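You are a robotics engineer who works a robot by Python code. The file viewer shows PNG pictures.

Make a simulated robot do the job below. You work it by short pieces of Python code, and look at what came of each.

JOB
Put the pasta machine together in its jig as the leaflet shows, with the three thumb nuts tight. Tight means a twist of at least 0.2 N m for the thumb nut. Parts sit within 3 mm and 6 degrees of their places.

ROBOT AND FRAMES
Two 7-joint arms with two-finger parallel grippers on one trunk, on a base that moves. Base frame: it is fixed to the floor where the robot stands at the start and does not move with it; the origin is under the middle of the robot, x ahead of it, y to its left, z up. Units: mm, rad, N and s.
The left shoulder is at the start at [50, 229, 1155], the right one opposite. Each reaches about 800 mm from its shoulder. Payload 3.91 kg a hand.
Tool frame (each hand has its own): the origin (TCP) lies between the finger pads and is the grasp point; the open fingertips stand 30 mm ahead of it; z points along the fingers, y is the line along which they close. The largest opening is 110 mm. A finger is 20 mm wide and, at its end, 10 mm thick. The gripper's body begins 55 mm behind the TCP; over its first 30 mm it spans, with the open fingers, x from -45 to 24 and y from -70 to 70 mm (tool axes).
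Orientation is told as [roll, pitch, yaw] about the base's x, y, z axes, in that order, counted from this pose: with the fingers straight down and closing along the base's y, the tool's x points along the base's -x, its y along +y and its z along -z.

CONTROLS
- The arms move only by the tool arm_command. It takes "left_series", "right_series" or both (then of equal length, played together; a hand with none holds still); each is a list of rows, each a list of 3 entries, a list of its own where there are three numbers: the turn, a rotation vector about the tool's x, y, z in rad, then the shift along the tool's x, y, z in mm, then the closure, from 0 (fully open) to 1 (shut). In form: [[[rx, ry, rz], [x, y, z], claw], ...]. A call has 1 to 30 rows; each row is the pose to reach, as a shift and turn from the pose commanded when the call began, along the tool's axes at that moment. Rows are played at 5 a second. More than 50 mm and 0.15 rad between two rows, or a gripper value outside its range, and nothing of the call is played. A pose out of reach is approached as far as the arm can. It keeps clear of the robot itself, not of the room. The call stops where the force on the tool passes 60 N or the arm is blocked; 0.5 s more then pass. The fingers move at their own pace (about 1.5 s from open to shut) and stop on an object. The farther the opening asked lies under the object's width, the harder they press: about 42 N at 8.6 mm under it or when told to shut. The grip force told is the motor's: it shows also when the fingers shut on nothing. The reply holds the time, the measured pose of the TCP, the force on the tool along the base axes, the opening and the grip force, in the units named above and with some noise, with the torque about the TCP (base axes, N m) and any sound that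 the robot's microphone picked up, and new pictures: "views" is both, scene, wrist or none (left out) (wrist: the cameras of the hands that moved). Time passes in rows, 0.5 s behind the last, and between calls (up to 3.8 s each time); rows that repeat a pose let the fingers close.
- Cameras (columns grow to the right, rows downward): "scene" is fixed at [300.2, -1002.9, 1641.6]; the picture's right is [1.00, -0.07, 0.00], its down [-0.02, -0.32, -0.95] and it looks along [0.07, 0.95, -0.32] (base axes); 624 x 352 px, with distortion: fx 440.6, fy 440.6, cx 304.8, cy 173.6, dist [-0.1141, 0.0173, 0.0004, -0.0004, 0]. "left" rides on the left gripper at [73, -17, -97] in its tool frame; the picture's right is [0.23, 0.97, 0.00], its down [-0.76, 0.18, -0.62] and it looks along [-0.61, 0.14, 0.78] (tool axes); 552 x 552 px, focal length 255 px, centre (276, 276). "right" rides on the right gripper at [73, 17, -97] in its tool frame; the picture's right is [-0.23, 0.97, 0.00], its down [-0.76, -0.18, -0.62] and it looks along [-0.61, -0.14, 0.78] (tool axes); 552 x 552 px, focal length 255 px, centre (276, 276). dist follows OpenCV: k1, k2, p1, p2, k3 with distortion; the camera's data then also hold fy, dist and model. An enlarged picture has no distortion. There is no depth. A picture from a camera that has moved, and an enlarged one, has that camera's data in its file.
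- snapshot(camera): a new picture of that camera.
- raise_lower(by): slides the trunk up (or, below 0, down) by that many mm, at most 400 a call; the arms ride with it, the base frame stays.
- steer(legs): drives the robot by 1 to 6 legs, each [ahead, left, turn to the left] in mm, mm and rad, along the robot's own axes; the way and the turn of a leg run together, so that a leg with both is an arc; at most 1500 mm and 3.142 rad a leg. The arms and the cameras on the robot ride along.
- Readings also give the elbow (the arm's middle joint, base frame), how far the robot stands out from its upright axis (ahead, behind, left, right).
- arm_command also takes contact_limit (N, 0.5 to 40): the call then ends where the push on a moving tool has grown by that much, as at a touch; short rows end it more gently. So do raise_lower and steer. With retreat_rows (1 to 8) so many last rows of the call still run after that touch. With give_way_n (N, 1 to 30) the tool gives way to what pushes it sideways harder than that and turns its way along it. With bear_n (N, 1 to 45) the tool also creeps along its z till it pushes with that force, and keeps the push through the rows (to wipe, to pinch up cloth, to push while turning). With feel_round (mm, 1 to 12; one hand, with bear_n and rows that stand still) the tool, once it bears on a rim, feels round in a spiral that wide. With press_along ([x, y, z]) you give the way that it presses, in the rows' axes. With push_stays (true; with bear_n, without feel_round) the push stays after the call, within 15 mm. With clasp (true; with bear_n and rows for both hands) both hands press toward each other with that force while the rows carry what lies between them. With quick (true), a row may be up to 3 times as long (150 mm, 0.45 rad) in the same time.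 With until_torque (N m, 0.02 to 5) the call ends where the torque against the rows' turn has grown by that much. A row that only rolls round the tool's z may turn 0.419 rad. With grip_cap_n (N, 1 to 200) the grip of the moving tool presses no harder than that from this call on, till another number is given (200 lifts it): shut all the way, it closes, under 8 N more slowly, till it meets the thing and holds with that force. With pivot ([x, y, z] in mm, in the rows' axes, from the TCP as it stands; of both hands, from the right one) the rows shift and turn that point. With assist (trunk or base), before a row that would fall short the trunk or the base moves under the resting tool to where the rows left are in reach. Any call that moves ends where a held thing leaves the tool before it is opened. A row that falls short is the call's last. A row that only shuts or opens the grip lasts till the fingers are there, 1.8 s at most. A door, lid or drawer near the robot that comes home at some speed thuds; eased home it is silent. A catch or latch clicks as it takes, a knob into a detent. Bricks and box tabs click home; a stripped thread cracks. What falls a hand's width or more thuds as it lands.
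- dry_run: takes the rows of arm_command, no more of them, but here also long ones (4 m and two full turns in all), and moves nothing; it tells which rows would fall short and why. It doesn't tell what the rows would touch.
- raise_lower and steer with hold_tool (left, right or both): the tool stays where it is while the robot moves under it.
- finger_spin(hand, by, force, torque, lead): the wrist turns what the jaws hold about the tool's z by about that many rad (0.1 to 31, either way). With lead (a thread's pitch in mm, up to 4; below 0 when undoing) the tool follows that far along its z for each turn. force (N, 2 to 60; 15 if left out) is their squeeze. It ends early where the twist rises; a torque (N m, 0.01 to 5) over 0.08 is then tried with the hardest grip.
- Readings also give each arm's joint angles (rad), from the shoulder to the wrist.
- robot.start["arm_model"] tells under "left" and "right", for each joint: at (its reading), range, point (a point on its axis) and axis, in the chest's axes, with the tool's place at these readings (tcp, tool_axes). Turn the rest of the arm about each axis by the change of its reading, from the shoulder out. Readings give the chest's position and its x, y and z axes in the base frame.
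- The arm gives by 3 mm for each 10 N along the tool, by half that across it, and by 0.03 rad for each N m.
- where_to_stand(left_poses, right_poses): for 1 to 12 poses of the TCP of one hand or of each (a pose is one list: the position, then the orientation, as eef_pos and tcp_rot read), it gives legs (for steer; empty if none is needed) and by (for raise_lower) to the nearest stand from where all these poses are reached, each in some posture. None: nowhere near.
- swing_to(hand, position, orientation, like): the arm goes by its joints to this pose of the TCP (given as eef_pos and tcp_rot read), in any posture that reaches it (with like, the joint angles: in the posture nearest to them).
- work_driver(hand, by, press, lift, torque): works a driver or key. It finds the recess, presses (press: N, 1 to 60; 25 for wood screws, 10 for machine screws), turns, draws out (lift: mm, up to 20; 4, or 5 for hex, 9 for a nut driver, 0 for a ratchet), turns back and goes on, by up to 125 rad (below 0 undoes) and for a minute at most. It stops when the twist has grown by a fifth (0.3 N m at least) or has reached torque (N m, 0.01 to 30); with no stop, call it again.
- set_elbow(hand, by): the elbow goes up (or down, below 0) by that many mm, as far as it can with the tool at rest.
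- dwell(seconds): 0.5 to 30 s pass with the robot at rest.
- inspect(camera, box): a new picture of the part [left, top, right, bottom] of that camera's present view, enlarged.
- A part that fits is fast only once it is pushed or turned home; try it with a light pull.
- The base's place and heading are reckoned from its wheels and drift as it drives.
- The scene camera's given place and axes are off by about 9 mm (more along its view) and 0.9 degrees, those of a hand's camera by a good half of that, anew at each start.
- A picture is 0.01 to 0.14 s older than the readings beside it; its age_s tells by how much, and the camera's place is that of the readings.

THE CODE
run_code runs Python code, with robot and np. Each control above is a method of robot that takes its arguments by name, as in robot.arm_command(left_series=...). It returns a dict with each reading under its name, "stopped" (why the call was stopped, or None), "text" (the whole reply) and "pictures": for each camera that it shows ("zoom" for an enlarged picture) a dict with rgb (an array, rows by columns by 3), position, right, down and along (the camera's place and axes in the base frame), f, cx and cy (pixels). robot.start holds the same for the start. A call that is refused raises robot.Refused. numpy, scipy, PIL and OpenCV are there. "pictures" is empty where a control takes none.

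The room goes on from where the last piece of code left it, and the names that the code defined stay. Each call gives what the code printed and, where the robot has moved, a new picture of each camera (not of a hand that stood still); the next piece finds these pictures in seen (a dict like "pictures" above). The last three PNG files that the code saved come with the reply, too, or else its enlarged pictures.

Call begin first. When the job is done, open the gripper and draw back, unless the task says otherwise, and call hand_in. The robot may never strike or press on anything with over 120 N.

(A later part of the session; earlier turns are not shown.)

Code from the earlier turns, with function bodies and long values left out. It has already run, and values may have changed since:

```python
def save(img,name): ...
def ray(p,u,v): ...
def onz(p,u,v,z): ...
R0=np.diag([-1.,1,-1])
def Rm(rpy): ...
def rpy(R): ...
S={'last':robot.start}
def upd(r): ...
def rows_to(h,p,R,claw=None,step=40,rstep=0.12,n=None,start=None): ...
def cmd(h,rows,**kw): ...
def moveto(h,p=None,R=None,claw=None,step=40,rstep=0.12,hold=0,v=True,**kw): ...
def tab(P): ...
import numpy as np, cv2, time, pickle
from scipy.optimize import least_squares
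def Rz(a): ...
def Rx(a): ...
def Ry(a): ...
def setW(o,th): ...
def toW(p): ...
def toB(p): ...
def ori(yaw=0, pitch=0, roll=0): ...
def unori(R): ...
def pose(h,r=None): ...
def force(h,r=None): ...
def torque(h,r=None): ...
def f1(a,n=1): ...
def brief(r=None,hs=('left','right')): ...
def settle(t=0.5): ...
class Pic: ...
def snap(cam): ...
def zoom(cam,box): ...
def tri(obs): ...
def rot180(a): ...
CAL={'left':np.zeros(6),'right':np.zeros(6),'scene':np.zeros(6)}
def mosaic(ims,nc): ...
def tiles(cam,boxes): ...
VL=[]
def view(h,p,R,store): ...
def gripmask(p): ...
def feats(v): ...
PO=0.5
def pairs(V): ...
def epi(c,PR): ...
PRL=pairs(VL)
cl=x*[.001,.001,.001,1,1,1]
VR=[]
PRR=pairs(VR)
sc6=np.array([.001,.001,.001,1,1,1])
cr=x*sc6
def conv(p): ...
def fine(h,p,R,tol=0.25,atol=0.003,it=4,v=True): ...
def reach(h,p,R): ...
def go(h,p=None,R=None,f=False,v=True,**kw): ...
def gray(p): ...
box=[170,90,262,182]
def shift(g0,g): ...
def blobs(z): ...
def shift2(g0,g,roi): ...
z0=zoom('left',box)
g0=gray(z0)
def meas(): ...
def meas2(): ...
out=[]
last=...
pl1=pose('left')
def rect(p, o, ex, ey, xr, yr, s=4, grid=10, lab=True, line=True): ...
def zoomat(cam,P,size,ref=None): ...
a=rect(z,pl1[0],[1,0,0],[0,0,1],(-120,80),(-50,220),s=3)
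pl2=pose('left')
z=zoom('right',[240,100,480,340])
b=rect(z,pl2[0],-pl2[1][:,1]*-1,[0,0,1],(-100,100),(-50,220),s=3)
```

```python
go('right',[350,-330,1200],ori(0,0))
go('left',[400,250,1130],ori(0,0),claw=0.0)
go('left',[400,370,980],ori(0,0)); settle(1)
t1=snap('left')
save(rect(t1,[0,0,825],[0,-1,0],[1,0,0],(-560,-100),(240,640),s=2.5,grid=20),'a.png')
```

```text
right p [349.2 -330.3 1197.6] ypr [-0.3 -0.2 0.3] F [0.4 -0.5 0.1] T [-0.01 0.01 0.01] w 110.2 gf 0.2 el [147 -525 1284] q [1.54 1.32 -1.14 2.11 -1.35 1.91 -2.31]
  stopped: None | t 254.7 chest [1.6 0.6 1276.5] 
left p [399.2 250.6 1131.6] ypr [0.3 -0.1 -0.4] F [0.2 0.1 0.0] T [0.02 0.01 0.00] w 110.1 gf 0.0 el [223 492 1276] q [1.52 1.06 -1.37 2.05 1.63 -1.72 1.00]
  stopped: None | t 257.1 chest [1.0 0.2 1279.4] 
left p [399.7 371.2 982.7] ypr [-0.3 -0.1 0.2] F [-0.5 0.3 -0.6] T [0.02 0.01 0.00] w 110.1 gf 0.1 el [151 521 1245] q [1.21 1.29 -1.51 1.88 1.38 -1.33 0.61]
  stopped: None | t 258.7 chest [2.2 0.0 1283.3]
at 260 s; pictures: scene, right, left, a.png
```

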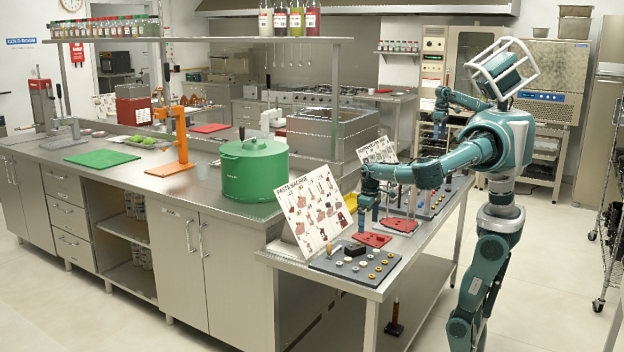

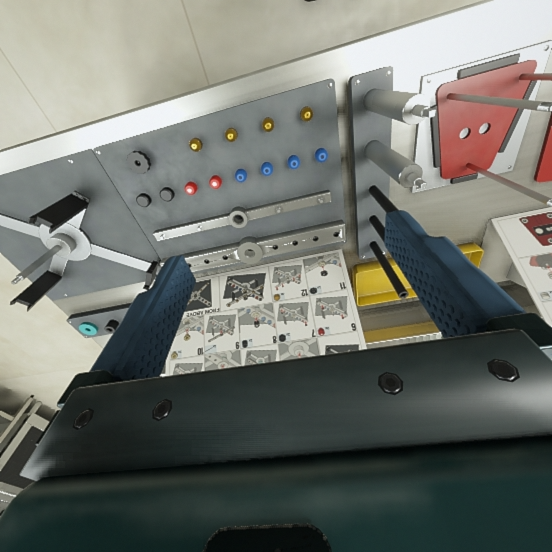

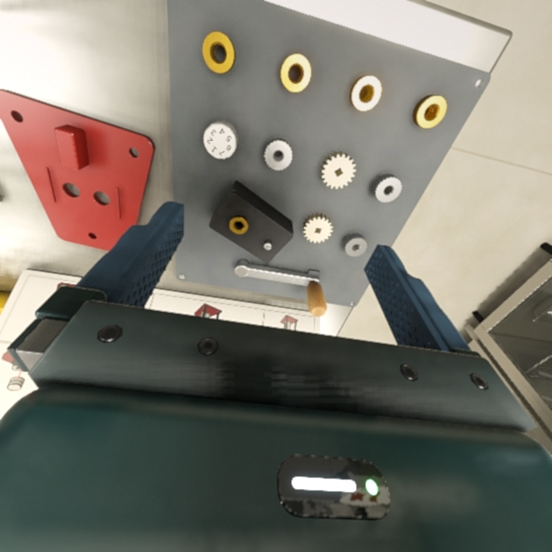

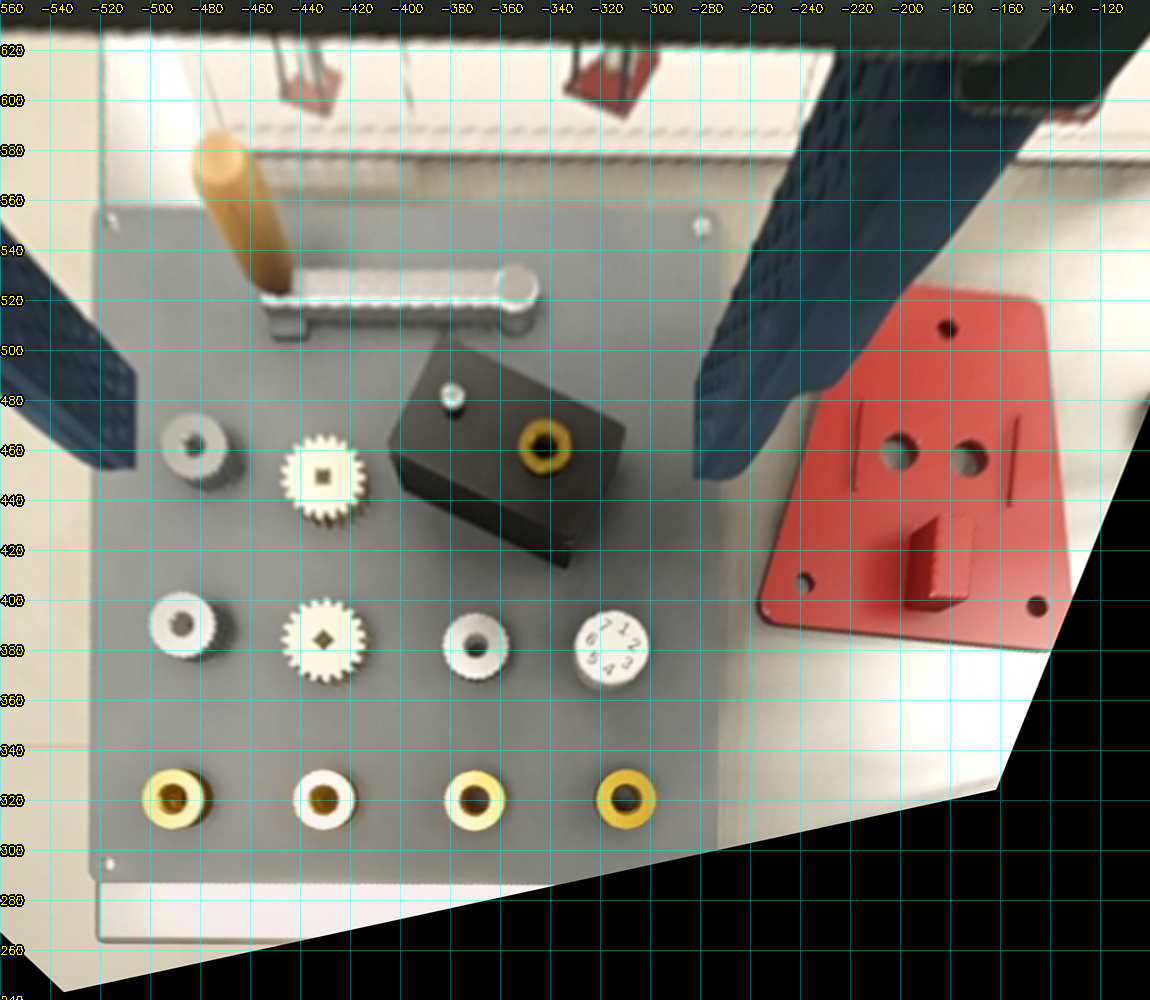

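```python
from scipy import ndimage as ndi
from scipy.optimize import minimize
def circ(p,c,r,search=4,s=8,arc=None,fitr=False,sig=0.2,sign=0):
    # centre of a level circle of radius r near c (z fixed). arc=(a0,a1) deg in W; returns centre, radius, score, overlay
    c=np.array(c,float); h=r+search+3
    im=rect(p,c,[1,0,0],[0,1,0],(-h,h),(-h,h),s=s,grid=0).astype(np.float32)
    g=np.log(im+20); g=cv2.GaussianBlur(g,(0,0),sig*s)
    gx=cv2.Sobel(g,cv2.CV_32F,1,0)/8*s; gy=-cv2.Sobel(g,cv2.CV_32F,0,1)/8*s
    a=np.radians(np.arange(0,360,4.) if arc is None else np.linspace(arc[0],arc[1],60))
    ca,sa=np.cos(a),np.sin(a)
    def sc(x,y,rr):
        x=np.atleast_1d(x)[:,None];y=np.atleast_1d(y)[:,None]
        U=((x+rr*ca+h)*s-.5).astype(np.float32);V=((h-y-rr*sa)*s-.5).astype(np.float32)
        G=cv2.remap(gx,U,V,cv2.INTER_LINEAR)*ca[None,:,None]+cv2.remap(gy,U,V,cv2.INTER_LINEAR)*sa[None,:,None]
        m=np.linalg.norm(G,axis=2) if sign==0 else np.maximum(sign*G.mean(2),0)
        return np.sqrt(m+1e-4).mean(1)
    t=np.arange(-search,search+.01,0.2); X,Y=[q.ravel() for q in np.meshgrid(t,t)]
    best=None
    for rr in ([r] if not fitr else r+np.arange(-1,1.01,0.2)):
        v=sc(X,Y,rr); i=v.argmax()
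        if best is None or v[i]>best[0]: best=(v[i],X[i],Y[i],rr)
    _,x,y,rr=best
    t=np.arange(-.2,.201,0.04); X,Y=[q.ravel() for q in np.meshgrid(t+x,t+y)]
    best=None
    for r2 in ([rr] if not fitr else rr+np.arange(-.2,.21,0.05)):
        v=sc(X,Y,r2); i=v.argmax()
        if best is None or v[i]>best[0]: best=(v[i],X[i],Y[i],r2)
    v,x,y,rr=best
    ov=np.ascontiguousarray(im.astype(np.uint8))
    for k in range(0,len(a),2): cv2.circle(ov,(int(round((x+rr*ca[k]+h)*s-.5)),int(round((h-y-rr*sa[k])*s-.5))),1,(255,0,255),-1)
    ov=np.ascontiguousarray(np.rot90(ov))  # X up, Y left
    return c+[x,y,0],rr,float(v),ov
def rs(im,n): return cv2.resize(im,(n,n),interpolation=cv2.INTER_AREA if im.shape[0]>n else cv2.INTER_CUBIC)
def visible(ref,P,m=15):
    u,v=ref.proj(P)
    if not(m<u<552-m and m<v<552-m): return False
    return bool(gripmask(ref)[max(0,int(v)-m):int(v)+m,max(0,int(u)-m):int(u)+m].min()>0)
TP={'b1':([320,310,825],12.2),'b2':([320,370,825],12.2),'b3':([320,430,825],12.2),'b4':([320,490,825],12.2),'hL':([459,200,808],8),'hR':([456,172,808],8),'h3':([397,145,808],4.5),'h4':([406,238,808],4.5),'knob':([380,315,832],14.3)}
VT=[]
def cview(h,p,R,pts,store,size=92):
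    try: go(h,p,R,v=False)
    except RuntimeError as e: print(e); return
    settle(1.5); ref=snap(h); d={'ref':ref}
    for n,(c,r) in pts.items():
        if visible(ref,c): d[n]=zoomat(h,c,size,ref)
    store.append(d); print(f1(pose(h)[0]),f1(unori(pose(h)[1])),list(d)[1:])
for p,o in [([380,330,980],(0,0,0)),([330,380,950],(-45,0,0)),([330,330,960],(-90,0,0)),([340,300,980],(35,0,0)),([300,330,960],(0,20,0)),([400,330,980],(0,-20,0)),([370,330,980],(0,0,20)),([370,330,980],(0,0,-20)),([400,300,1080],(0,0,0)),([350,380,900],(0,0,0))]:
    cview('left',p,ori(*o),TP,VT)
ims=[]
for d in VT:
    for n,(c,r) in TP.items():
        if n in d:
            cc,rr,v,ov=circ(d[n],c,r,search=7,fitr=True); ims.append(rs(ov,160)); d[n+'_c']=(cc,rr,v)
        else: ims.append(np.zeros((160,160,3),np.uint8))
save(mosaic(ims,len(TP)),'a.png')
for n in TP: print(n,[f1(list(d[n+'_c'][0][:2])+[d[n+'_c'][1]]) for d in VT if n in d])
```

```text
[379.6 330.6 980.6] [-0.2 0.2 -0.1] ['b1', 'b2', 'b3', 'b4', 'h3', 'h4', 'knob']
[330.2 377.9 945.3] [-44.6 0.1 0.0] ['b1', 'b2', 'b3', 'b4', 'h4', 'knob']
[332.1 331.4 961.1] [-90.1 -0.2 -0.5] ['b1', 'b2', 'b3', 'hR', 'h4', 'knob']
[337.7 299.7 979.6] [34.7 0.3 0.1] ['b1', 'b2', 'hL', 'hR', 'h3', 'h4', 'knob']
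[299.9 330.5 960.9] [0.2 19.9 -0.3] ['b1', 'b2', 'b3', 'b4', 'h3', 'knob']
[399.5 330.7 978.6] [0.3 -19.7 0.0] ['b1', 'b2', 'b3', 'b4', 'h3', 'knob']
[373.3 327.9 980.9] [0.1 -0.2 19.9] ['b1', 'b2', 'b3', 'b4', 'hL', 'hR', 'h4', 'knob']
[369.2 330.1 980.6] [-0.2 0.3 -19.7] ['b1', 'b2', 'b3', 'hL', 'h3', 'h4', 'knob']
[401.5 300.3 1078.8] [-0.1 -0.3 -0.3] ['b1', 'b2', 'b3', 'b4', 'hL', 'hR', 'h3', 'h4', 'knob']
[350.7 380.4 900.8] [-0.1 -0.1 -0.1] ['b1', 'b2', 'b3', 'b4', 'hR']
b1 ['[321.6 308.3 11.7]', '[323.0 309.4 12.1]', '[325.3 308.4 12.0]', '[322.1 306.1 11.7]', '[321.2 309.2 11.9]', '[321.5 308.8 11.8]', '[320.4 309.6 11.7]', '[322.0 308.7 11.7]', '[321.7 309.0 11.7]', '[320.5 307.6 12.1]']
b2 ['[321.0 369.2 11.7]', '[322.5 370.3 12.0]', '[324.8 369.0 11.7]', '[321.6 366.8 11.7]', '[320.8 369.8 12.0]', '[321.1 370.1 11.8]', '[319.9 370.4 11.7]', '[321.4 369.2 11.7]', '[321.1 369.7 11.7]', '[320.2 368.3 11.8]']
b3 ['[321.4 429.8 11.7]', '[323.0 430.8 11.7]', '[325.2 429.4 11.7]', '[321.3 430.2 12.0]', '[321.5 430.9 11.8]', '[320.3 430.6 11.9]', '[321.6 429.4 11.7]', '[321.4 430.0 11.7]', '[320.5 429.0 11.7]']
b4 ['[321.8 490.1 12.1]', '[323.4 491.6 11.7]', '[321.8 490.8 12.0]', '[322.1 491.6 12.0]', '[320.5 491.1 12.1]', '[321.7 490.4 11.7]', '[320.7 489.5 12.1]']
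hL ['[461.7 199.4 7.4]', '[462.8 192.8 8.2]', '[465.7 193.2 7.5]', '[462.5 202.4 7.1]']
hR ['[452.0 174.1 6.9]', '[453.4 166.8 8.6]', '[461.4 164.8 6.8]', '[463.0 175.4 8.3]', '[458.5 165.5 7.7]']
h3 ['[389.8 152.2 5.5]', '[389.9 151.9 4.8]', '[400.2 139.8 3.3]', '[389.8 143.2 4.4]', '[391.2 150.8 3.5]', '[390.2 151.8 3.9]']
h4 ['[411.9 230.8 3.3]', '[404.9 244.6 3.6]', '[399.8 245.0 3.3]', '[398.8 239.9 3.4]', '[412.1 230.8 4.6]', '[413.2 230.8 4.0]', '[412.9 230.8 3.9]']
knob ['[380.7 315.2 14.1]', '[382.6 315.8 14.2]', '[384.5 314.9 14.2]', '[381.0 312.9 14.1]', '[380.3 316.1 14.2]', '[381.0 315.6 14.2]', '[379.4 316.4 14.1]', '[380.8 315.5 14.1]', '[380.6 315.8 14.1]']
at 292 s; pictures: scene, left, a.png
```

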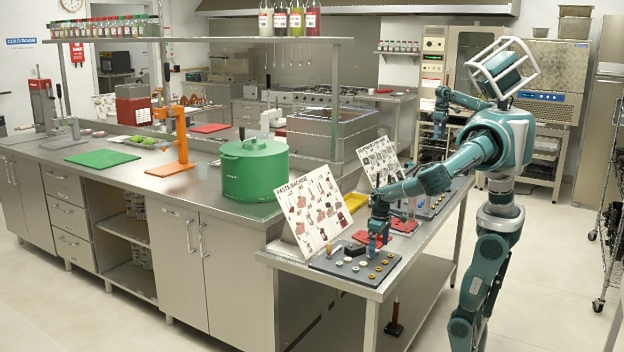

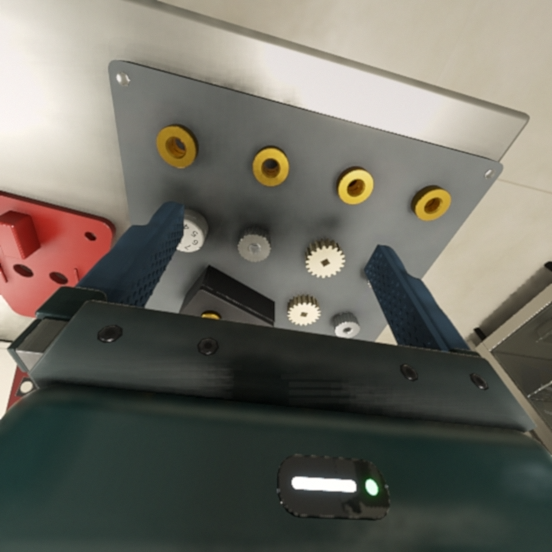

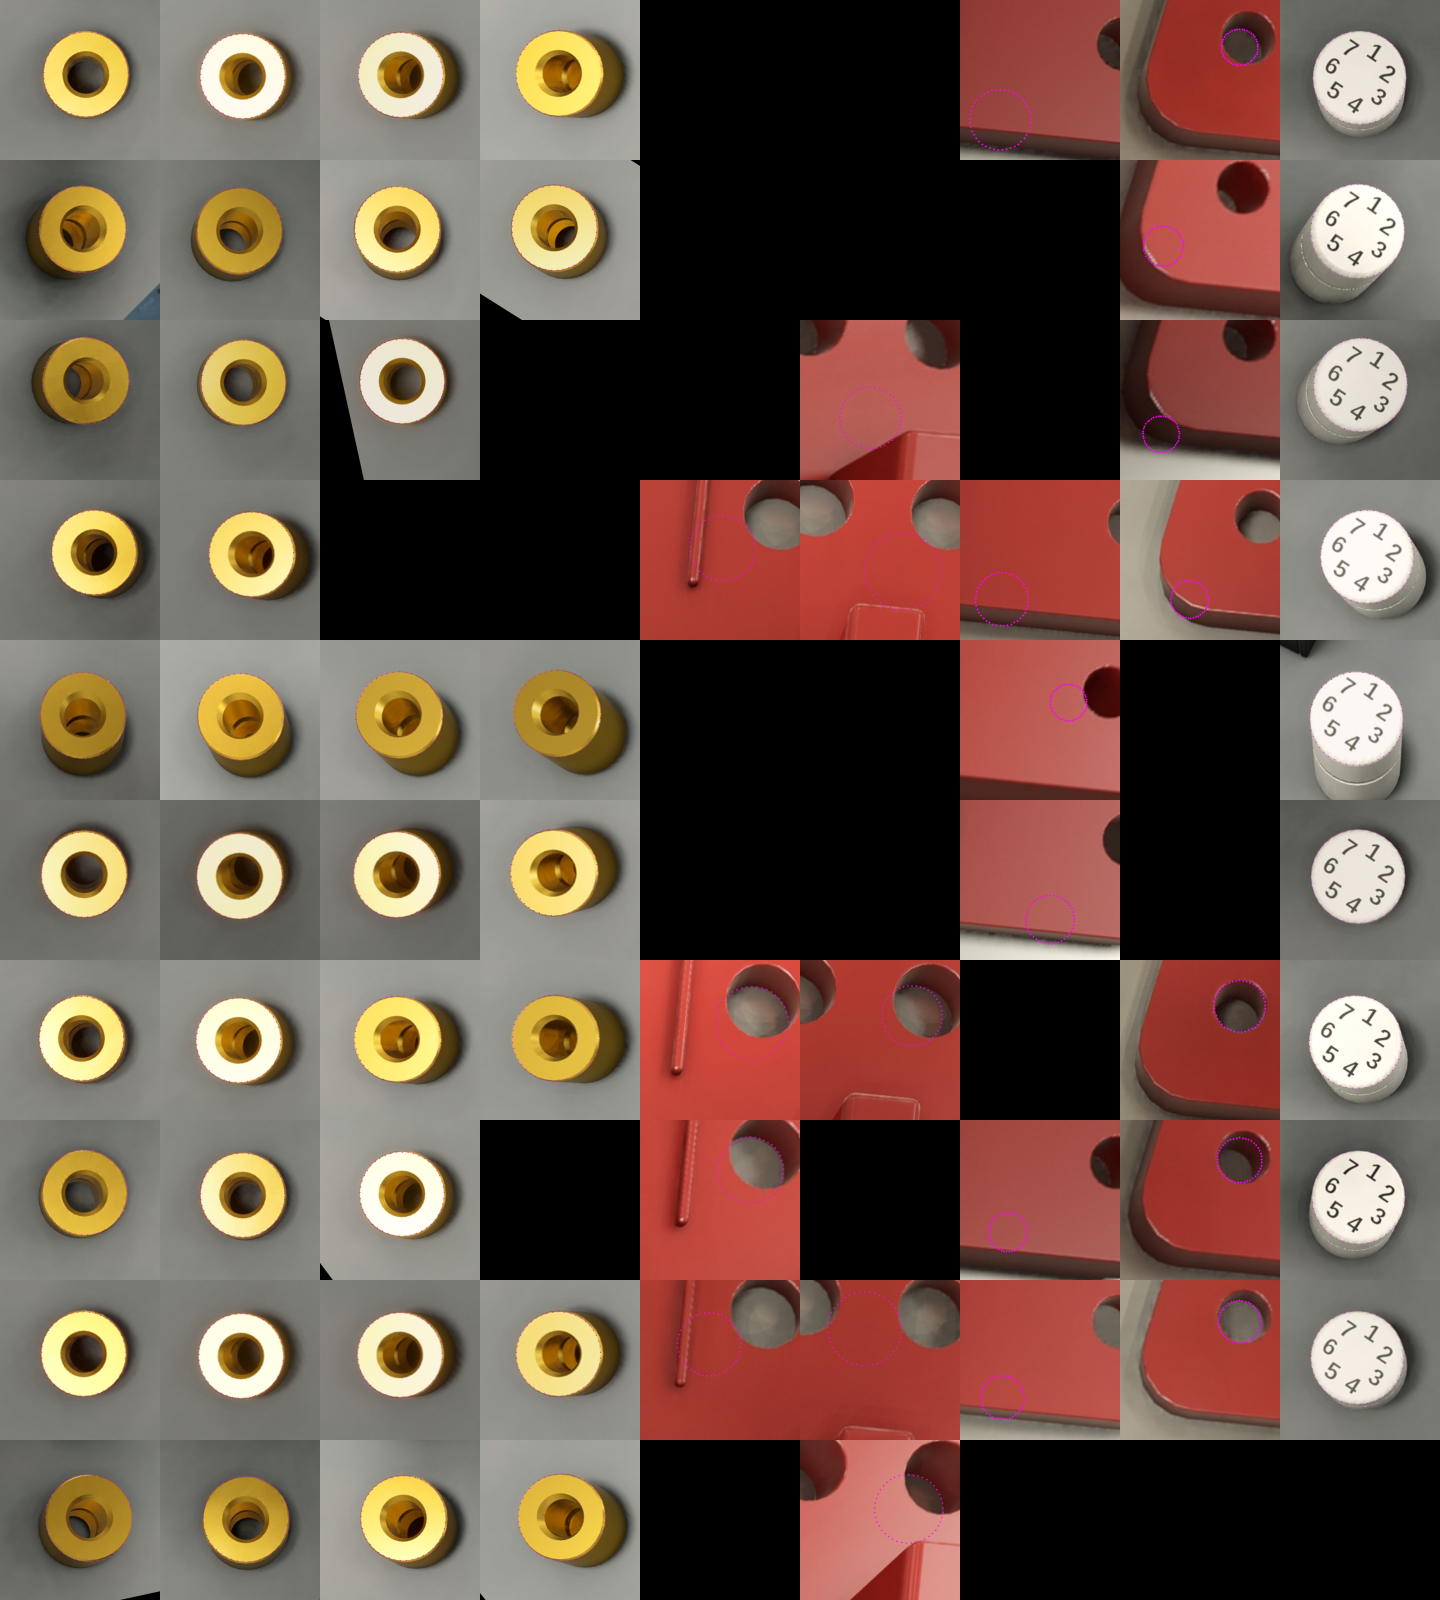

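```python
TP.update({'hL':([470,186.5,808],8),'hR':([467,157.5,808],8),'h3':([403,131.5,808],4.5),'h4':([413,230,808],4.5)})
def obsof(V,pts,search=5):
    O=[]
    for i,d in enumerate(V):
        for n,(c,r) in pts.items():
            if n in d:
                cc,rr,v,ov=circ(d[n],c,r,search=search,fitr=True); d[n+'_c']=(cc,rr,v,ov)
                O.append((i,n,d[n],d[n].proj(cc)))
    return O
OT=obsof(VT,TP)
for n in ('hL','hR','h3','h4'): print(n,[f1(list(d[n+'_c'][0][:2])+[d[n+'_c'][1]]) for d in VT if n in d])
def BA(O,pts,nv,c0,PR=None,VV=None,sp=0.7,sa=1.5,so=0.4):
    names=list(pts); npt=len(names); nl=len(VV) if VV else 0
    idx={id(v[0]):k for k,v in enumerate(VV)} if VV else {}
    def un(x): return x[:6]*sc6,x[6:6+3*npt].reshape(-1,3),x[6+3*npt:].reshape(-1,6)*sc6
    def f(x):
        c,P,D=un(x); res=[]
        for i,n,p,uv in O: res.append((p.proj(P[names.index(n)],c+D[i])-uv)/p.f*1000/so)
        if PR:
            for p,q,a,b in PR:
                o1,R1=p.ext(c+D[nv+idx[id(p)]]);o2,R2=q.ext(c+D[nv+idx[id(q)]])
                d1=a@R1.T;d2=b@R2.T;d1/=np.linalg.norm(d1,axis=1)[:,None];d2/=np.linalg.norm(d2,axis=1)[:,None]
                t=o2-o1;t/=np.linalg.norm(t);n1=np.cross(t,d1);n2=np.cross(t,d2)
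                res.append((n1*d2).sum(1)/np.sqrt((n1**2).sum(1)+(n2**2).sum(1))*1000/1.5)
        res.append((D/sc6/[sa,sa,sa,sp,sp,sp]).ravel())
        return np.concatenate(res)
    x=np.r_[c0/sc6,np.ravel([pts[n][0] for n in names]),np.zeros(6*(nv+nl))]
    s=least_squares(f,x,loss='soft_l1',f_scale=1.5,max_nfev=25)
    c,P,D=un(s.x); cov=np.linalg.pinv(s.jac.T@s.jac)
    print('cal',f1(c/sc6,2),'+-',f1(np.sqrt(np.diag(cov))[:6],2),'obs rms',np.median(abs(s.fun[:2*len(O)]))*so,'view rms',f1(np.sqrt(((D/sc6)**2).mean(0)),2))
    return c,dict(zip(names,P)),D
def clean(PR,c,cam,th=5,nmax=60):
    out=[]
    for p in PR:
        e=epi({cam:c},[p]); k=np.where(abs(e-np.median(e))<th)[0]; k=k[np.random.permutation(len(k))[:nmax]]
        out.append((p[0],p[1],p[2][k],p[3][k]))
    return out
c,P,D=BA(OT,TP,len(VT),CAL['left'])
c,P,D=BA(OT,TP,len(VT),CAL['left'],clean(PRL,cl,'left'),VL)
for n in P: print(n,f1(P[n]))
print((D/sc6).round(1))
```

```text
hL ['[469.6 186.3 8.2]', '[467.8 190.3 8.2]', '[469.7 189.6 8.2]', '[469.8 189.3 8.3]']
hR ['[471.3 157.9 8.2]', '[466.6 156.6 8.3]', '[464.7 160.7 8.2]', '[466.9 159.6 8.3]', '[465.6 158.2 8.2]']
h3 ['[403.5 129.9 4.7]', '[403.8 127.9 4.7]', '[402.0 132.5 4.5]', '[404.3 128.8 4.8]', '[403.7 131.2 4.6]', '[404.0 130.7 4.7]']
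h4 ['[413.6 229.2 4.6]', '[415.4 230.3 4.6]', '[417.8 229.1 4.7]', '[413.8 226.9 4.7]', '[412.1 230.6 4.7]', '[413.8 230.1 4.6]', '[413.8 230.0 4.7]']
cal [-4.15 0.95 6.40 -4.22 0.23 -3.12] +- [1.80 2.06 2.40 0.59 0.96 1.34] obs rms 0.09924781183476349 view rms [0.42 0.49 0.53 0.44 0.45 0.62]
cal [-4.28 0.66 6.97 -4.02 -0.09 -2.67] +- [1.38 1.63 1.78 0.54 0.78 1.08] obs rms 0.09563125812310709 view rms [0.56 0.44 0.59 0.43 0.41 0.56]
b1 [324.3 307.0 825.6]
b2 [323.2 367.4 825.8]
b3 [323.1 427.4 825.7]
b4 [322.9 487.5 825.4]
hL [473.4 188.5 808.0]
hR [470.6 158.7 808.0]
h3 [407.8 129.3 808.1]
h4 [417.0 228.7 807.8]
knob [382.9 314.3 833.0]
[[-0.3  0.6  0.1  0.3 -0.2  0.1]
 [ 0.5 -0.4 -0.7 -0.2 -0.3  0.9]
 [ 0.8  0.2 -0.3  0.2 -0.6 -0.6]
 [-0.1  0.5  0.5  0.8  0.5 -0.5]
 [ 0.2 -0.2 -0.3 -0.8  0.   0. ]
 [ 0.5 -0.  -0.6 -0.3 -0.7  1.1]
 [-0.7 -0.7 -0.7 -0.6  0.9 -0.7]
 [-0.5 -0.4  0.3 -0.   0.1 -0.6]
 [-0.2 -0.5  0.7  0.4  0.  -0.2]
 [-0.2  0.7  0.8 -0.1  0.4  0.7]
 [-0.5 -0.1  0.5  0.1  0.1 -0.4]
 [ 0.3  0.2 -1.1  0.4  0.1  0. ]
 [-0.9  0.5 -0.2  0.3  0.3  0.2]
 [-0.3 -0.   0.8  0.2  0.  -0.7]
 [ 1.3  0.2 -0.2  0.  -0.7  0.5]
 [ 0.2 -0.6  0.5 -0.8 -0.   0.4]]
at 292 s; pictures: none, as the robot has not moved
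```

```python
cL,PT,D=BA(OT,TP,len(VT),CAL['left'],clean(PRL,cl,'left'),VL,sp=0.55,sa=0.7); CAL['left']=cL
for n in PT: print(n,f1(PT[n]))
go('left',[350,400,1100],ori(0,0))
go('right',[400,-60,1130],ori(0,0)); settle(1)
t=snap('right')
save(np.hstack([rect(t,[0,0,818],[0,-1,0],[1,0,0],(-260,240),(260,640),s=2,grid=20),rect(t,[0,0,998],[0,-1,0],[1,0,0],(-100,240),(260,640),s=2,grid=20)]),'a.png')
```

```text
cal [-4.21 0.54 7.38 -4.02 -0.06 -2.61] +- [0.90 1.14 1.23 0.45 0.63 0.86] obs rms 0.11347063177767376 view rms [0.44 0.30 0.44 0.45 0.45 0.55]
b1 [324.3 307.0 825.7]
b2 [323.3 367.4 825.9]
b3 [323.1 427.4 825.8]
b4 [323.0 487.5 825.5]
hL [473.2 188.5 808.1]
hR [470.4 158.8 808.3]
h3 [407.7 129.4 808.2]
h4 [416.9 228.7 808.0]
knob [382.9 314.3 833.1]
left p [346.8 399.3 1101.1] ypr [0.4 0.1 -0.1] F [0.4 -0.5 -0.1] T [-0.01 -0.01 -0.04] w 110.1 gf 0.1 el [80 539 1285] q [1.24 1.55 -1.21 2.10 1.58 -1.59 0.56]
  stopped: None | t 293.7 chest [2.0 1.0 1284.5] 
right p [399.5 -58.7 1130.3] ypr [0.1 0.1 -0.2] F [-0.0 -0.3 0.4] T [-0.02 -0.01 0.02] w 110.2 gf 0.1 el [334 -351 1274] q [1.52 0.46 -1.41 1.89 -1.57 1.72 -1.72]
  stopped: None | t 296.3 chest [1.2 0.7 1284.1]
at 297 s; pictures: scene, right, left, a.png
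```

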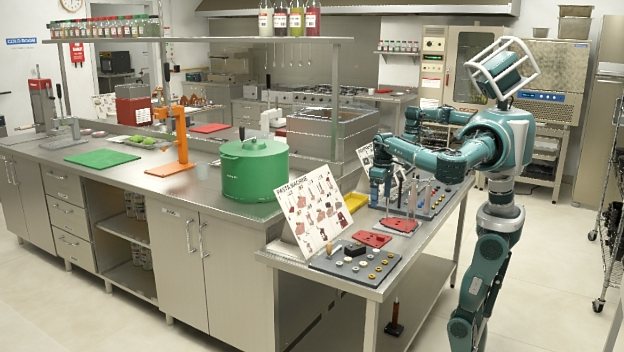

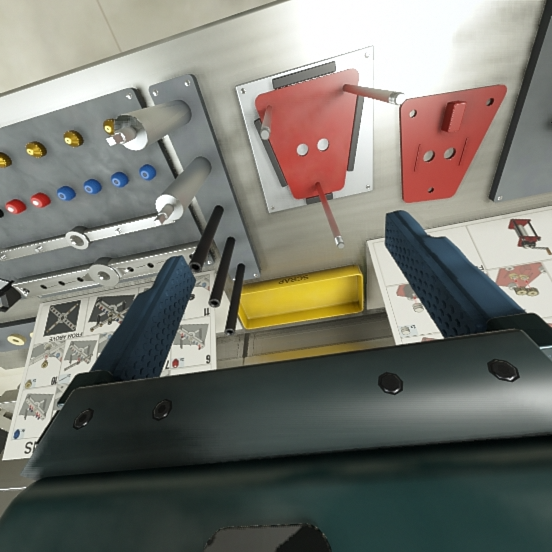

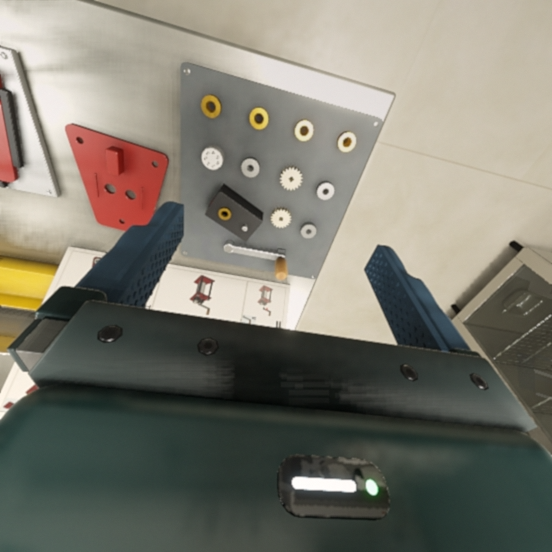

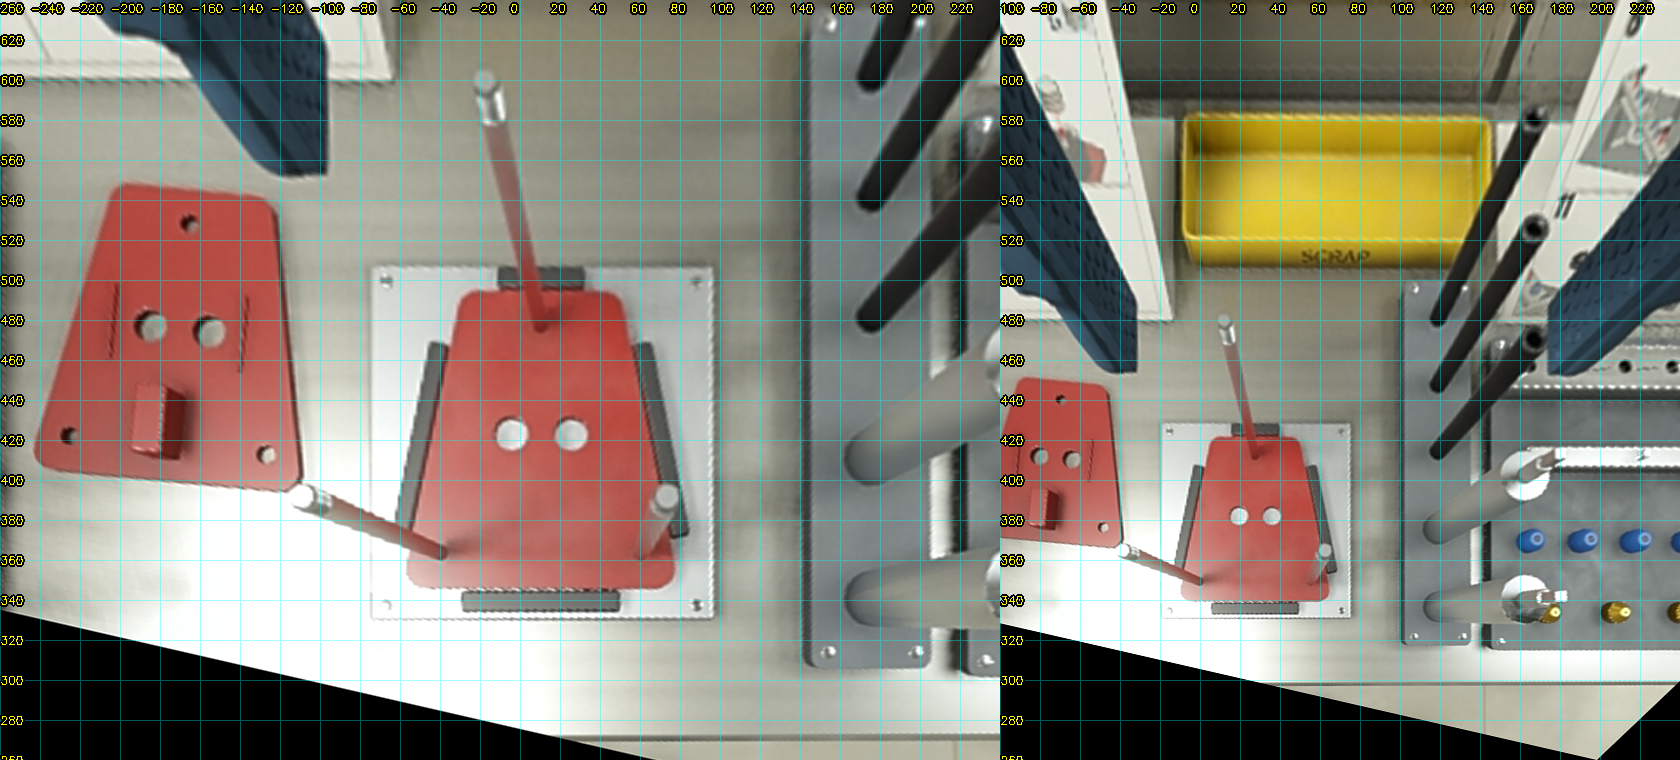

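```python
JP={'jL':([423,4,818],8),'jR':([423,-26,818],8),'hL':([479,189,808],8),'hR':([476.5,159,808],8),'h3':([414,129.5,808],4.6),'rL':([365,38,998],3),'rR':([365,-62,998],3),'rF':([479,-12,998],3),'s1':([482,-177,975],6.8),'s2':([542,-177,975],6.8),'s3':([602,-177,975],6.8)}
VJ=[]
for p,o in [([400,-60,1130],(0,0,0)),([420,-40,1090],(-45,0,0)),([430,-30,1100],(-90,0,0)),([430,-60,1100],(40,0,0)),([360,-60,1100],(0,20,0)),([480,-60,1120],(0,-20,0)),([440,-120,1100],(0,0,20)),([440,20,1100],(0,0,-20)),([450,-60,1220],(0,0,0)),([470,-150,1080],(0,0,0))]:
    cview('right',p,ori(*o),JP,VJ)
OJ=obsof(VJ,JP,search=7)
save(mosaic([rs(d[n+'_c'][3],150) if n in d else np.zeros((150,150,3),np.uint8) for d in VJ for n in JP],len(JP)),'a.png')
```

```text
[400.3 -60.6 1130.1] [0.1 0.1 -0.2] ['jL', 'jR', 'hL', 'hR', 'h3', 'rL', 'rR', 'rF', 's2', 's3']
[422.1 -40.2 1088.9] [-45.0 -0.2 0.2] ['jL', 'jR', 'rR', 'rF', 's1', 's2']
[431.5 -29.4 1101.2] [-89.8 -0.1 0.1] ['jL', 'jR', 'rL', 'rR', 'rF', 's1']
[428.7 -60.4 1101.3] [39.7 -0.3 0.1] ['jL', 'jR', 'rL', 'rR', 'rF', 's1', 's2', 's3']
[360.6 -60.2 1098.5] [0.1 20.1 0.1] ['jL', 'jR', 'hL', 'hR', 'h3', 'rL', 'rR', 'rF', 's3']
[477.7 -60.8 1121.9] [-0.1 -20.0 -0.3] ['jL', 'jR', 'hL', 'hR', 'h3', 'rL', 'rR', 'rF']
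[440.2 -120.9 1099.5] [-0.1 0.2 20.1] ['jL', 'jR', 'hL', 'hR', 'h3', 'rL', 'rR', 'rF', 's3']
[438.6 19.9 1101.1] [-0.0 -0.3 -19.8] ['jL', 'jR', 'hL', 'hR', 'h3', 'rL', 'rR', 'rF', 's1']
[449.9 -58.6 1219.6] [0.1 0.2 -0.3] ['jL', 'jR', 'hL', 'hR', 'h3', 'rL', 'rR', 'rF', 's1', 's2', 's3']
[473.1 -150.4 1073.7] [0.1 -0.0 0.2] ['jL', 'jR', 'rF', 's1', 's2', 's3']
at 330 s; pictures: scene, right, a.png
```

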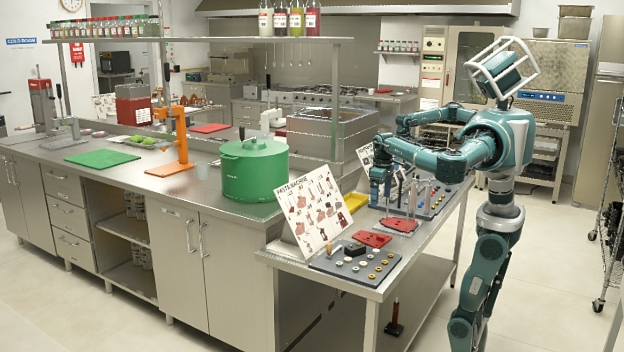

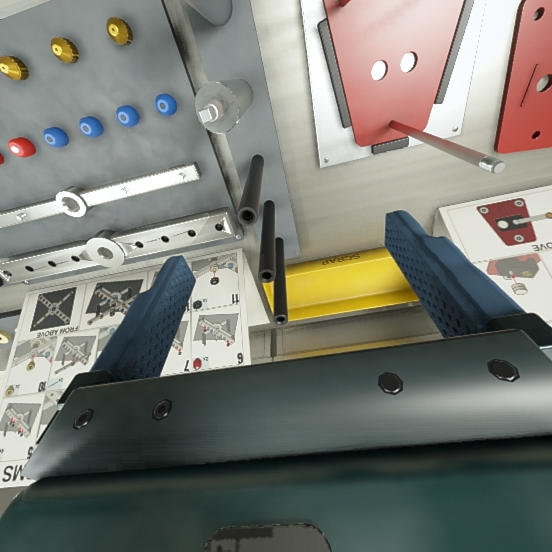

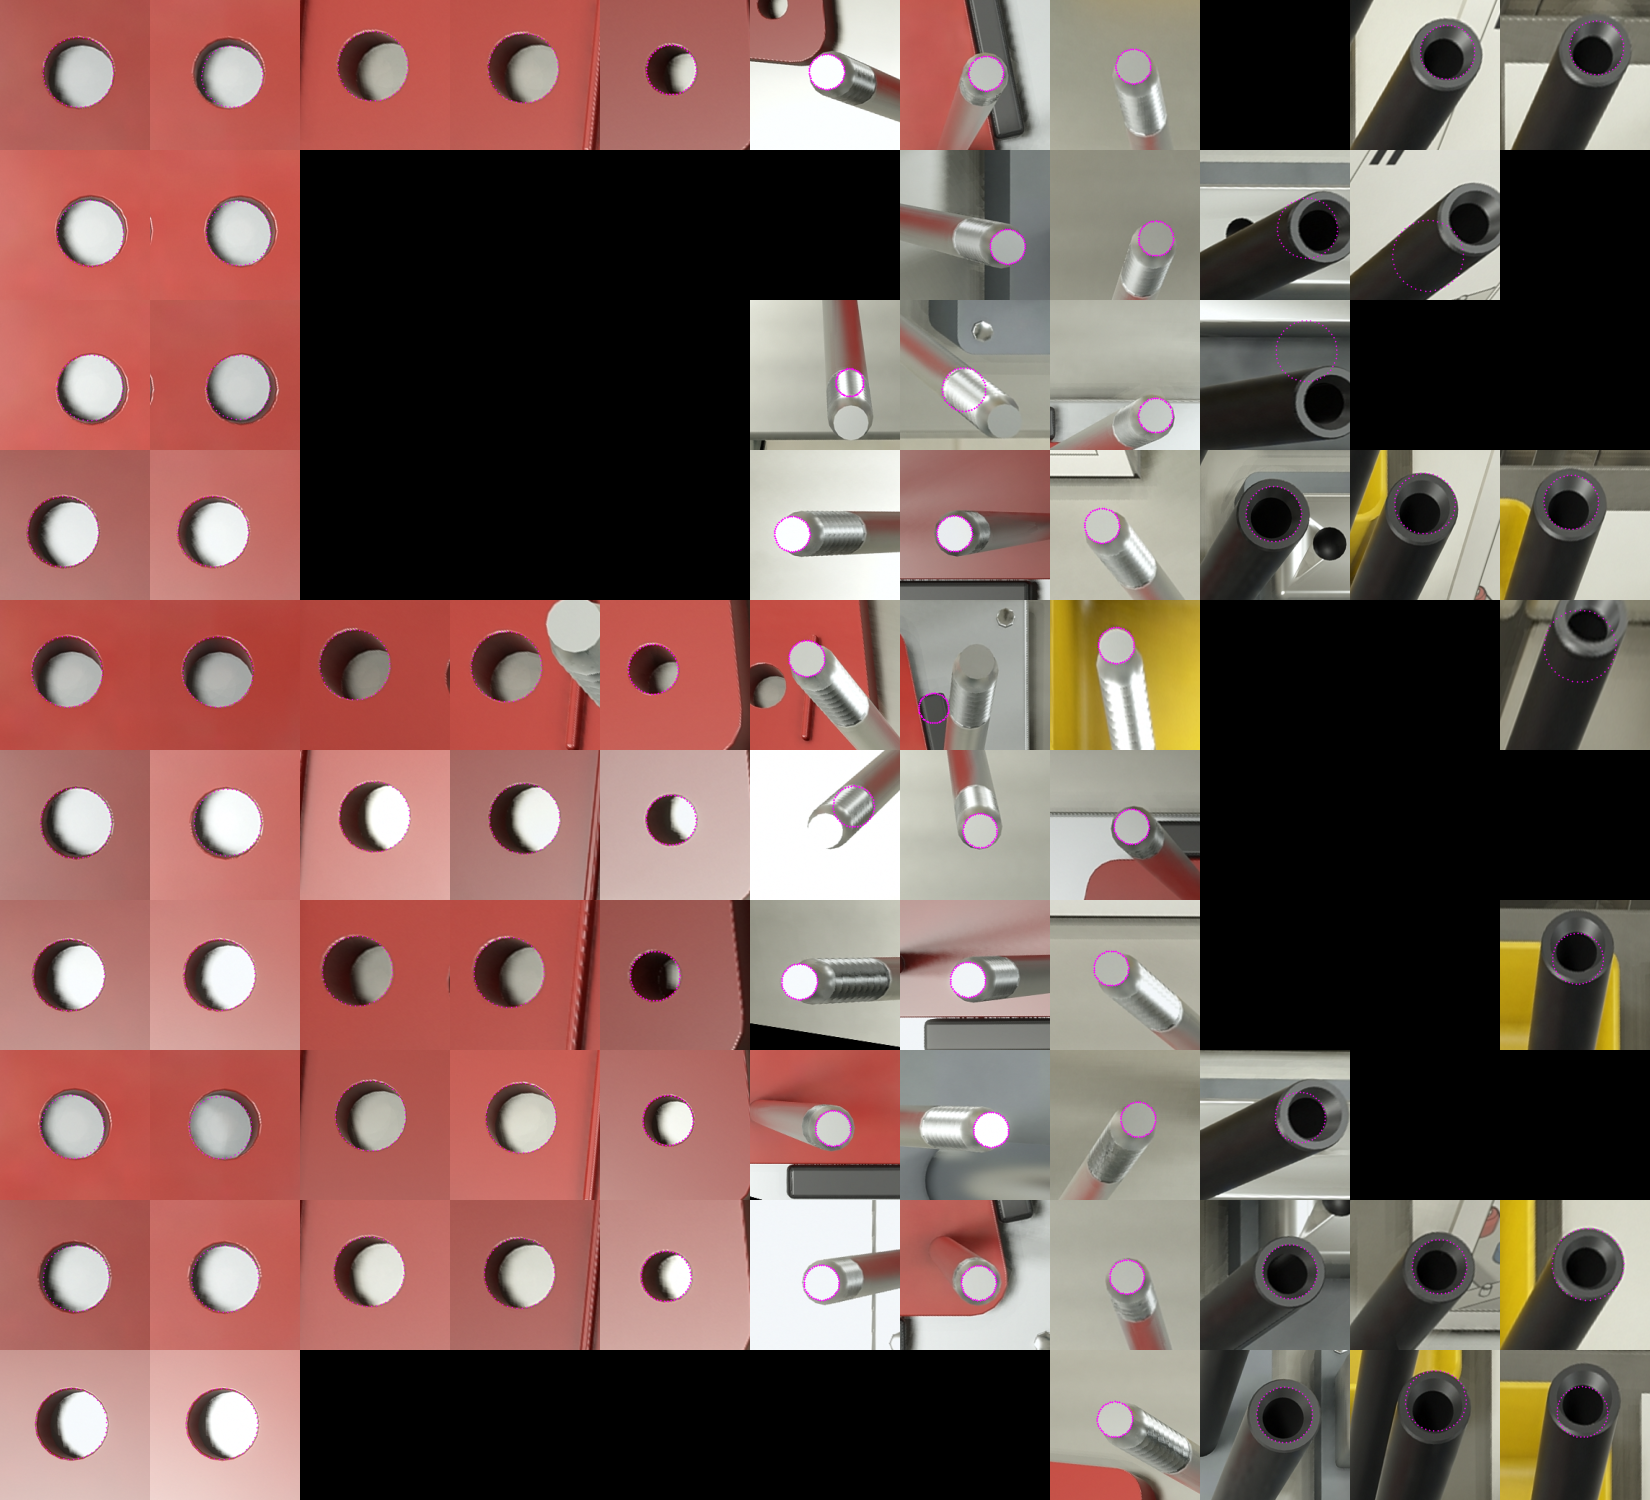

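```python
sub={n:JP[n] for n in ('jL','jR','hL','hR','h3','rF','rL','rR')}
bad={(2,'rL'),(2,'rR'),(4,'rR'),(5,'rL')}
O=[o for o in OJ if o[1] in sub and (o[0],o[1]) not in bad]
c,P,D=BA(O,sub,len(VJ),CAL['right'],sp=0.55,sa=0.7); CAL['right']=c
for n in P: print(n,f1(P[n])); JP[n]=(P[n],JP[n][1])
def obs2(V,pts,search=2.5):
    O=[]
    for i,d in enumerate(V):
        for n,(c,r) in pts.items():
            if n in d:
                cc,rr,v,ov=circ(d[n],c,r,search=search[n] if isinstance(search,dict) else search); d[n+'_c']=(cc,rr,v,ov)
                O.append((i,n,d[n],d[n].proj(cc)))
    return O
for n in ('jL','jR','hL','hR'): JP[n]=(JP[n][0],8.3)
JP['h3']=(JP['h3'][0],4.7)
for k,n in enumerate(('s1','s2','s3')): JP[n]=(np.array([480+60*k,-179,975.]),8.0)
OJ=obs2(VJ,JP,{n:(5 if n[0]=='s' else 2) for n in JP})
c,PJ,D=BA(OJ,JP,len(VJ),CAL['right'],clean(PRR,cr,'right'),VR,sp=0.55,sa=0.7); CAL['right']=c
for n in PJ: print(n,f1(PJ[n]))
save(mosaic([rs(d[n+'_c'][3],120) if n in d else np.zeros((120,120,3),np.uint8) for d in VJ for n in JP],len(JP)),'a.png')
```

```text
cal [2.46 3.69 2.22 -3.84 -5.07 3.39] +- [0.75 1.02 1.18 0.46 0.81 1.41] obs rms 0.11556355327064005 view rms [0.60 1.24 0.60 0.44 0.51 0.37]
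jL [419.0 3.8 818.1]
jR [419.0 -26.2 817.6]
hL [475.9 188.9 809.0]
hR [473.1 159.1 808.9]
h3 [410.1 129.9 809.0]
rF [472.9 -11.6 1001.4]
rL [358.8 38.3 1001.6]
rR [358.9 -61.7 1001.3]
cal [3.42 3.77 1.08 -3.51 -5.31 4.91] +- [0.65 0.81 0.92 0.39 0.57 0.87] obs rms 0.16881277749352808 view rms [0.69 0.83 0.98 0.51 0.46 0.60]
jL [419.1 3.4 818.9]
jR [419.1 -26.5 819.1]
hL [475.6 188.1 809.0]
hR [472.8 158.3 808.9]
h3 [410.1 129.2 809.1]
rL [359.3 38.0 1001.0]
rR [359.4 -61.7 1000.9]
rF [473.1 -11.6 1000.6]
s1 [478.1 -177.6 978.0]
s2 [537.4 -176.9 981.0]
s3 [599.8 -177.2 975.0]
at 330 s; pictures: a.png
```

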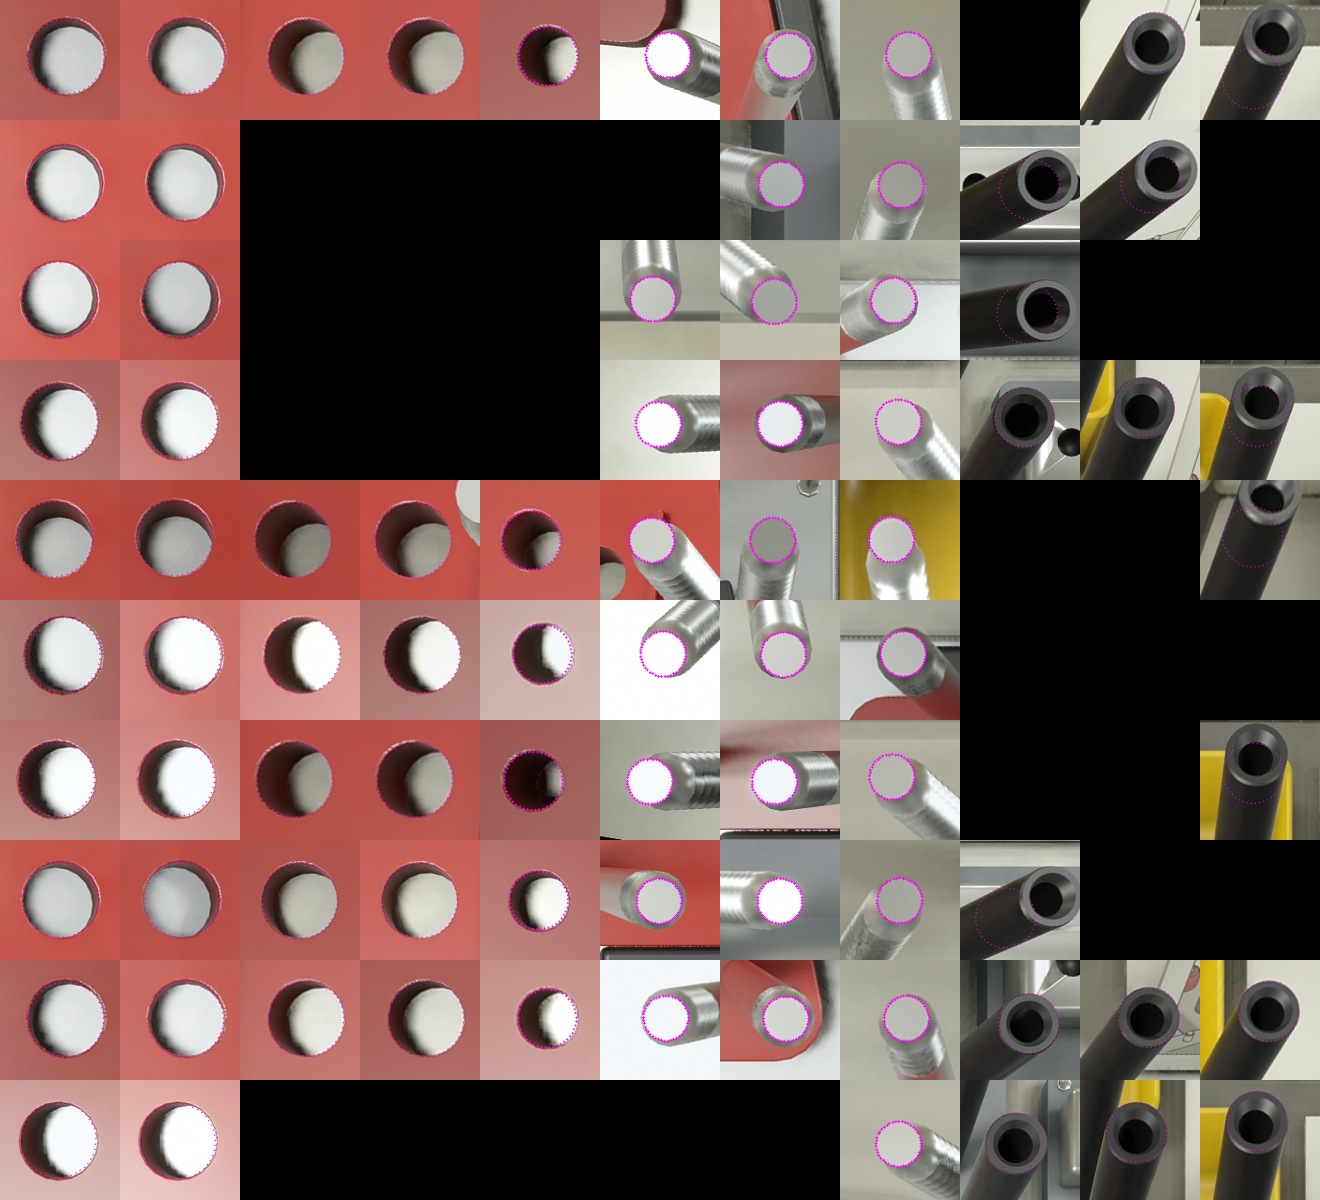

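```python
for n in PJ: JP[n]=(PJ[n],JP[n][1])
for k,n in enumerate(('s1','s2','s3')): JP[n]=(np.array([478.5+60*k,-177,981.]),7.8)
for n in ('rL','rR','rF'): JP[n]=(JP[n][0],2.85)
OJ=obs2(VJ,JP,2.0)
c,PJ,D=BA(OJ,JP,len(VJ),CAL['right'],clean(PRR,cr,'right'),VR,sp=0.55,sa=0.7); CAL['right']=c
for n in PJ: print(n,f1(PJ[n]))
print((D/sc6).round(1))
save(mosaic([rs(d[n+'_c'][3],100) if n in d else np.zeros((100,100,3),np.uint8) for n in ('s1','s2','s3') for d in VJ],len(VJ)),'a.png')
# finger tips as seen by each camera, in tool axes
def toolpic(p,h):
    return p
z=zoom('right',[150,180,420,450]); pr,Rr=pose('right')
save(np.hstack([rect(z,pr+Rr[:,1]*s*55,Rr[:,0],-Rr[:,2],(-25,25),(-45,30),s=8,grid=5) for s in (1,-1)]),'b.png')
z=zoom('left',[150,180,420,450]); pr,Rr=pose('left')
save(np.hstack([rect(z,pr+Rr[:,1]*s*55,Rr[:,0],-Rr[:,2],(-25,25),(-45,30),s=8,grid=5) for s in (1,-1)]),'c.png')
```

```text
cal [4.46 3.42 0.85 -3.35 -4.98 4.88] +- [0.57 0.75 0.85 0.37 0.55 0.81] obs rms 0.09963124295380472 view rms [0.57 0.61 0.57 0.50 0.44 0.42]
jL [419.0 3.5 818.5]
jR [419.0 -26.5 818.6]
hL [475.5 188.3 808.7]
hR [472.7 158.5 808.7]
h3 [410.0 129.4 808.7]
rL [359.4 38.1 1001.0]
rR [359.4 -61.6 1000.9]
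rF [473.0 -11.6 1000.9]
s1 [476.3 -176.1 983.6]
s2 [536.4 -176.3 982.7]
s3 [596.2 -176.1 982.7]
[[-0.2  0.6 -0.   0.8 -0.6 -0.5]
 [ 0.8  0.4  0.5  0.5  0.2 -0.4]
 [-0.  -0.2 -0.6  0.3  0.3  0.1]
 [ 0.4 -0.2  0.7 -0.5  0.3  0.5]
 [-0.7 -0.7 -0.6 -1.1  0.1 -0.1]
 [ 0.2 -0.5 -0.1  0.4 -0.6 -0.3]
 [-0.3 -0.9  0.5 -0.6 -0.3  0.7]
 [-0.2  0.  -0.3 -0.1 -0.  -0. ]
 [ 0.   1.6  0.4  0.3 -0.5  0.2]
 [-0.1  0.2 -0.8 -0.3  0.7 -0.5]
 [ 0.4  0.4 -0.3  0.1  0.2 -0.6]
 [ 0.1  0.2 -0.1  0.2  0.6 -0.6]
 [ 0.   0.3  0.   0.1 -0.3  0.5]
 [ 1.2 -0.7  1.2  0.1 -0.7  0.6]
 [ 0.3  0.2 -0.8 -0.5 -0.3  0.1]
 [-0.6  0.5  0.8  0.5  0.1 -0.1]
 [-1.4 -0.8 -0.1 -0.7  0.6  0.4]]
at 330 s; pictures: a.png, b.png, c.png
```

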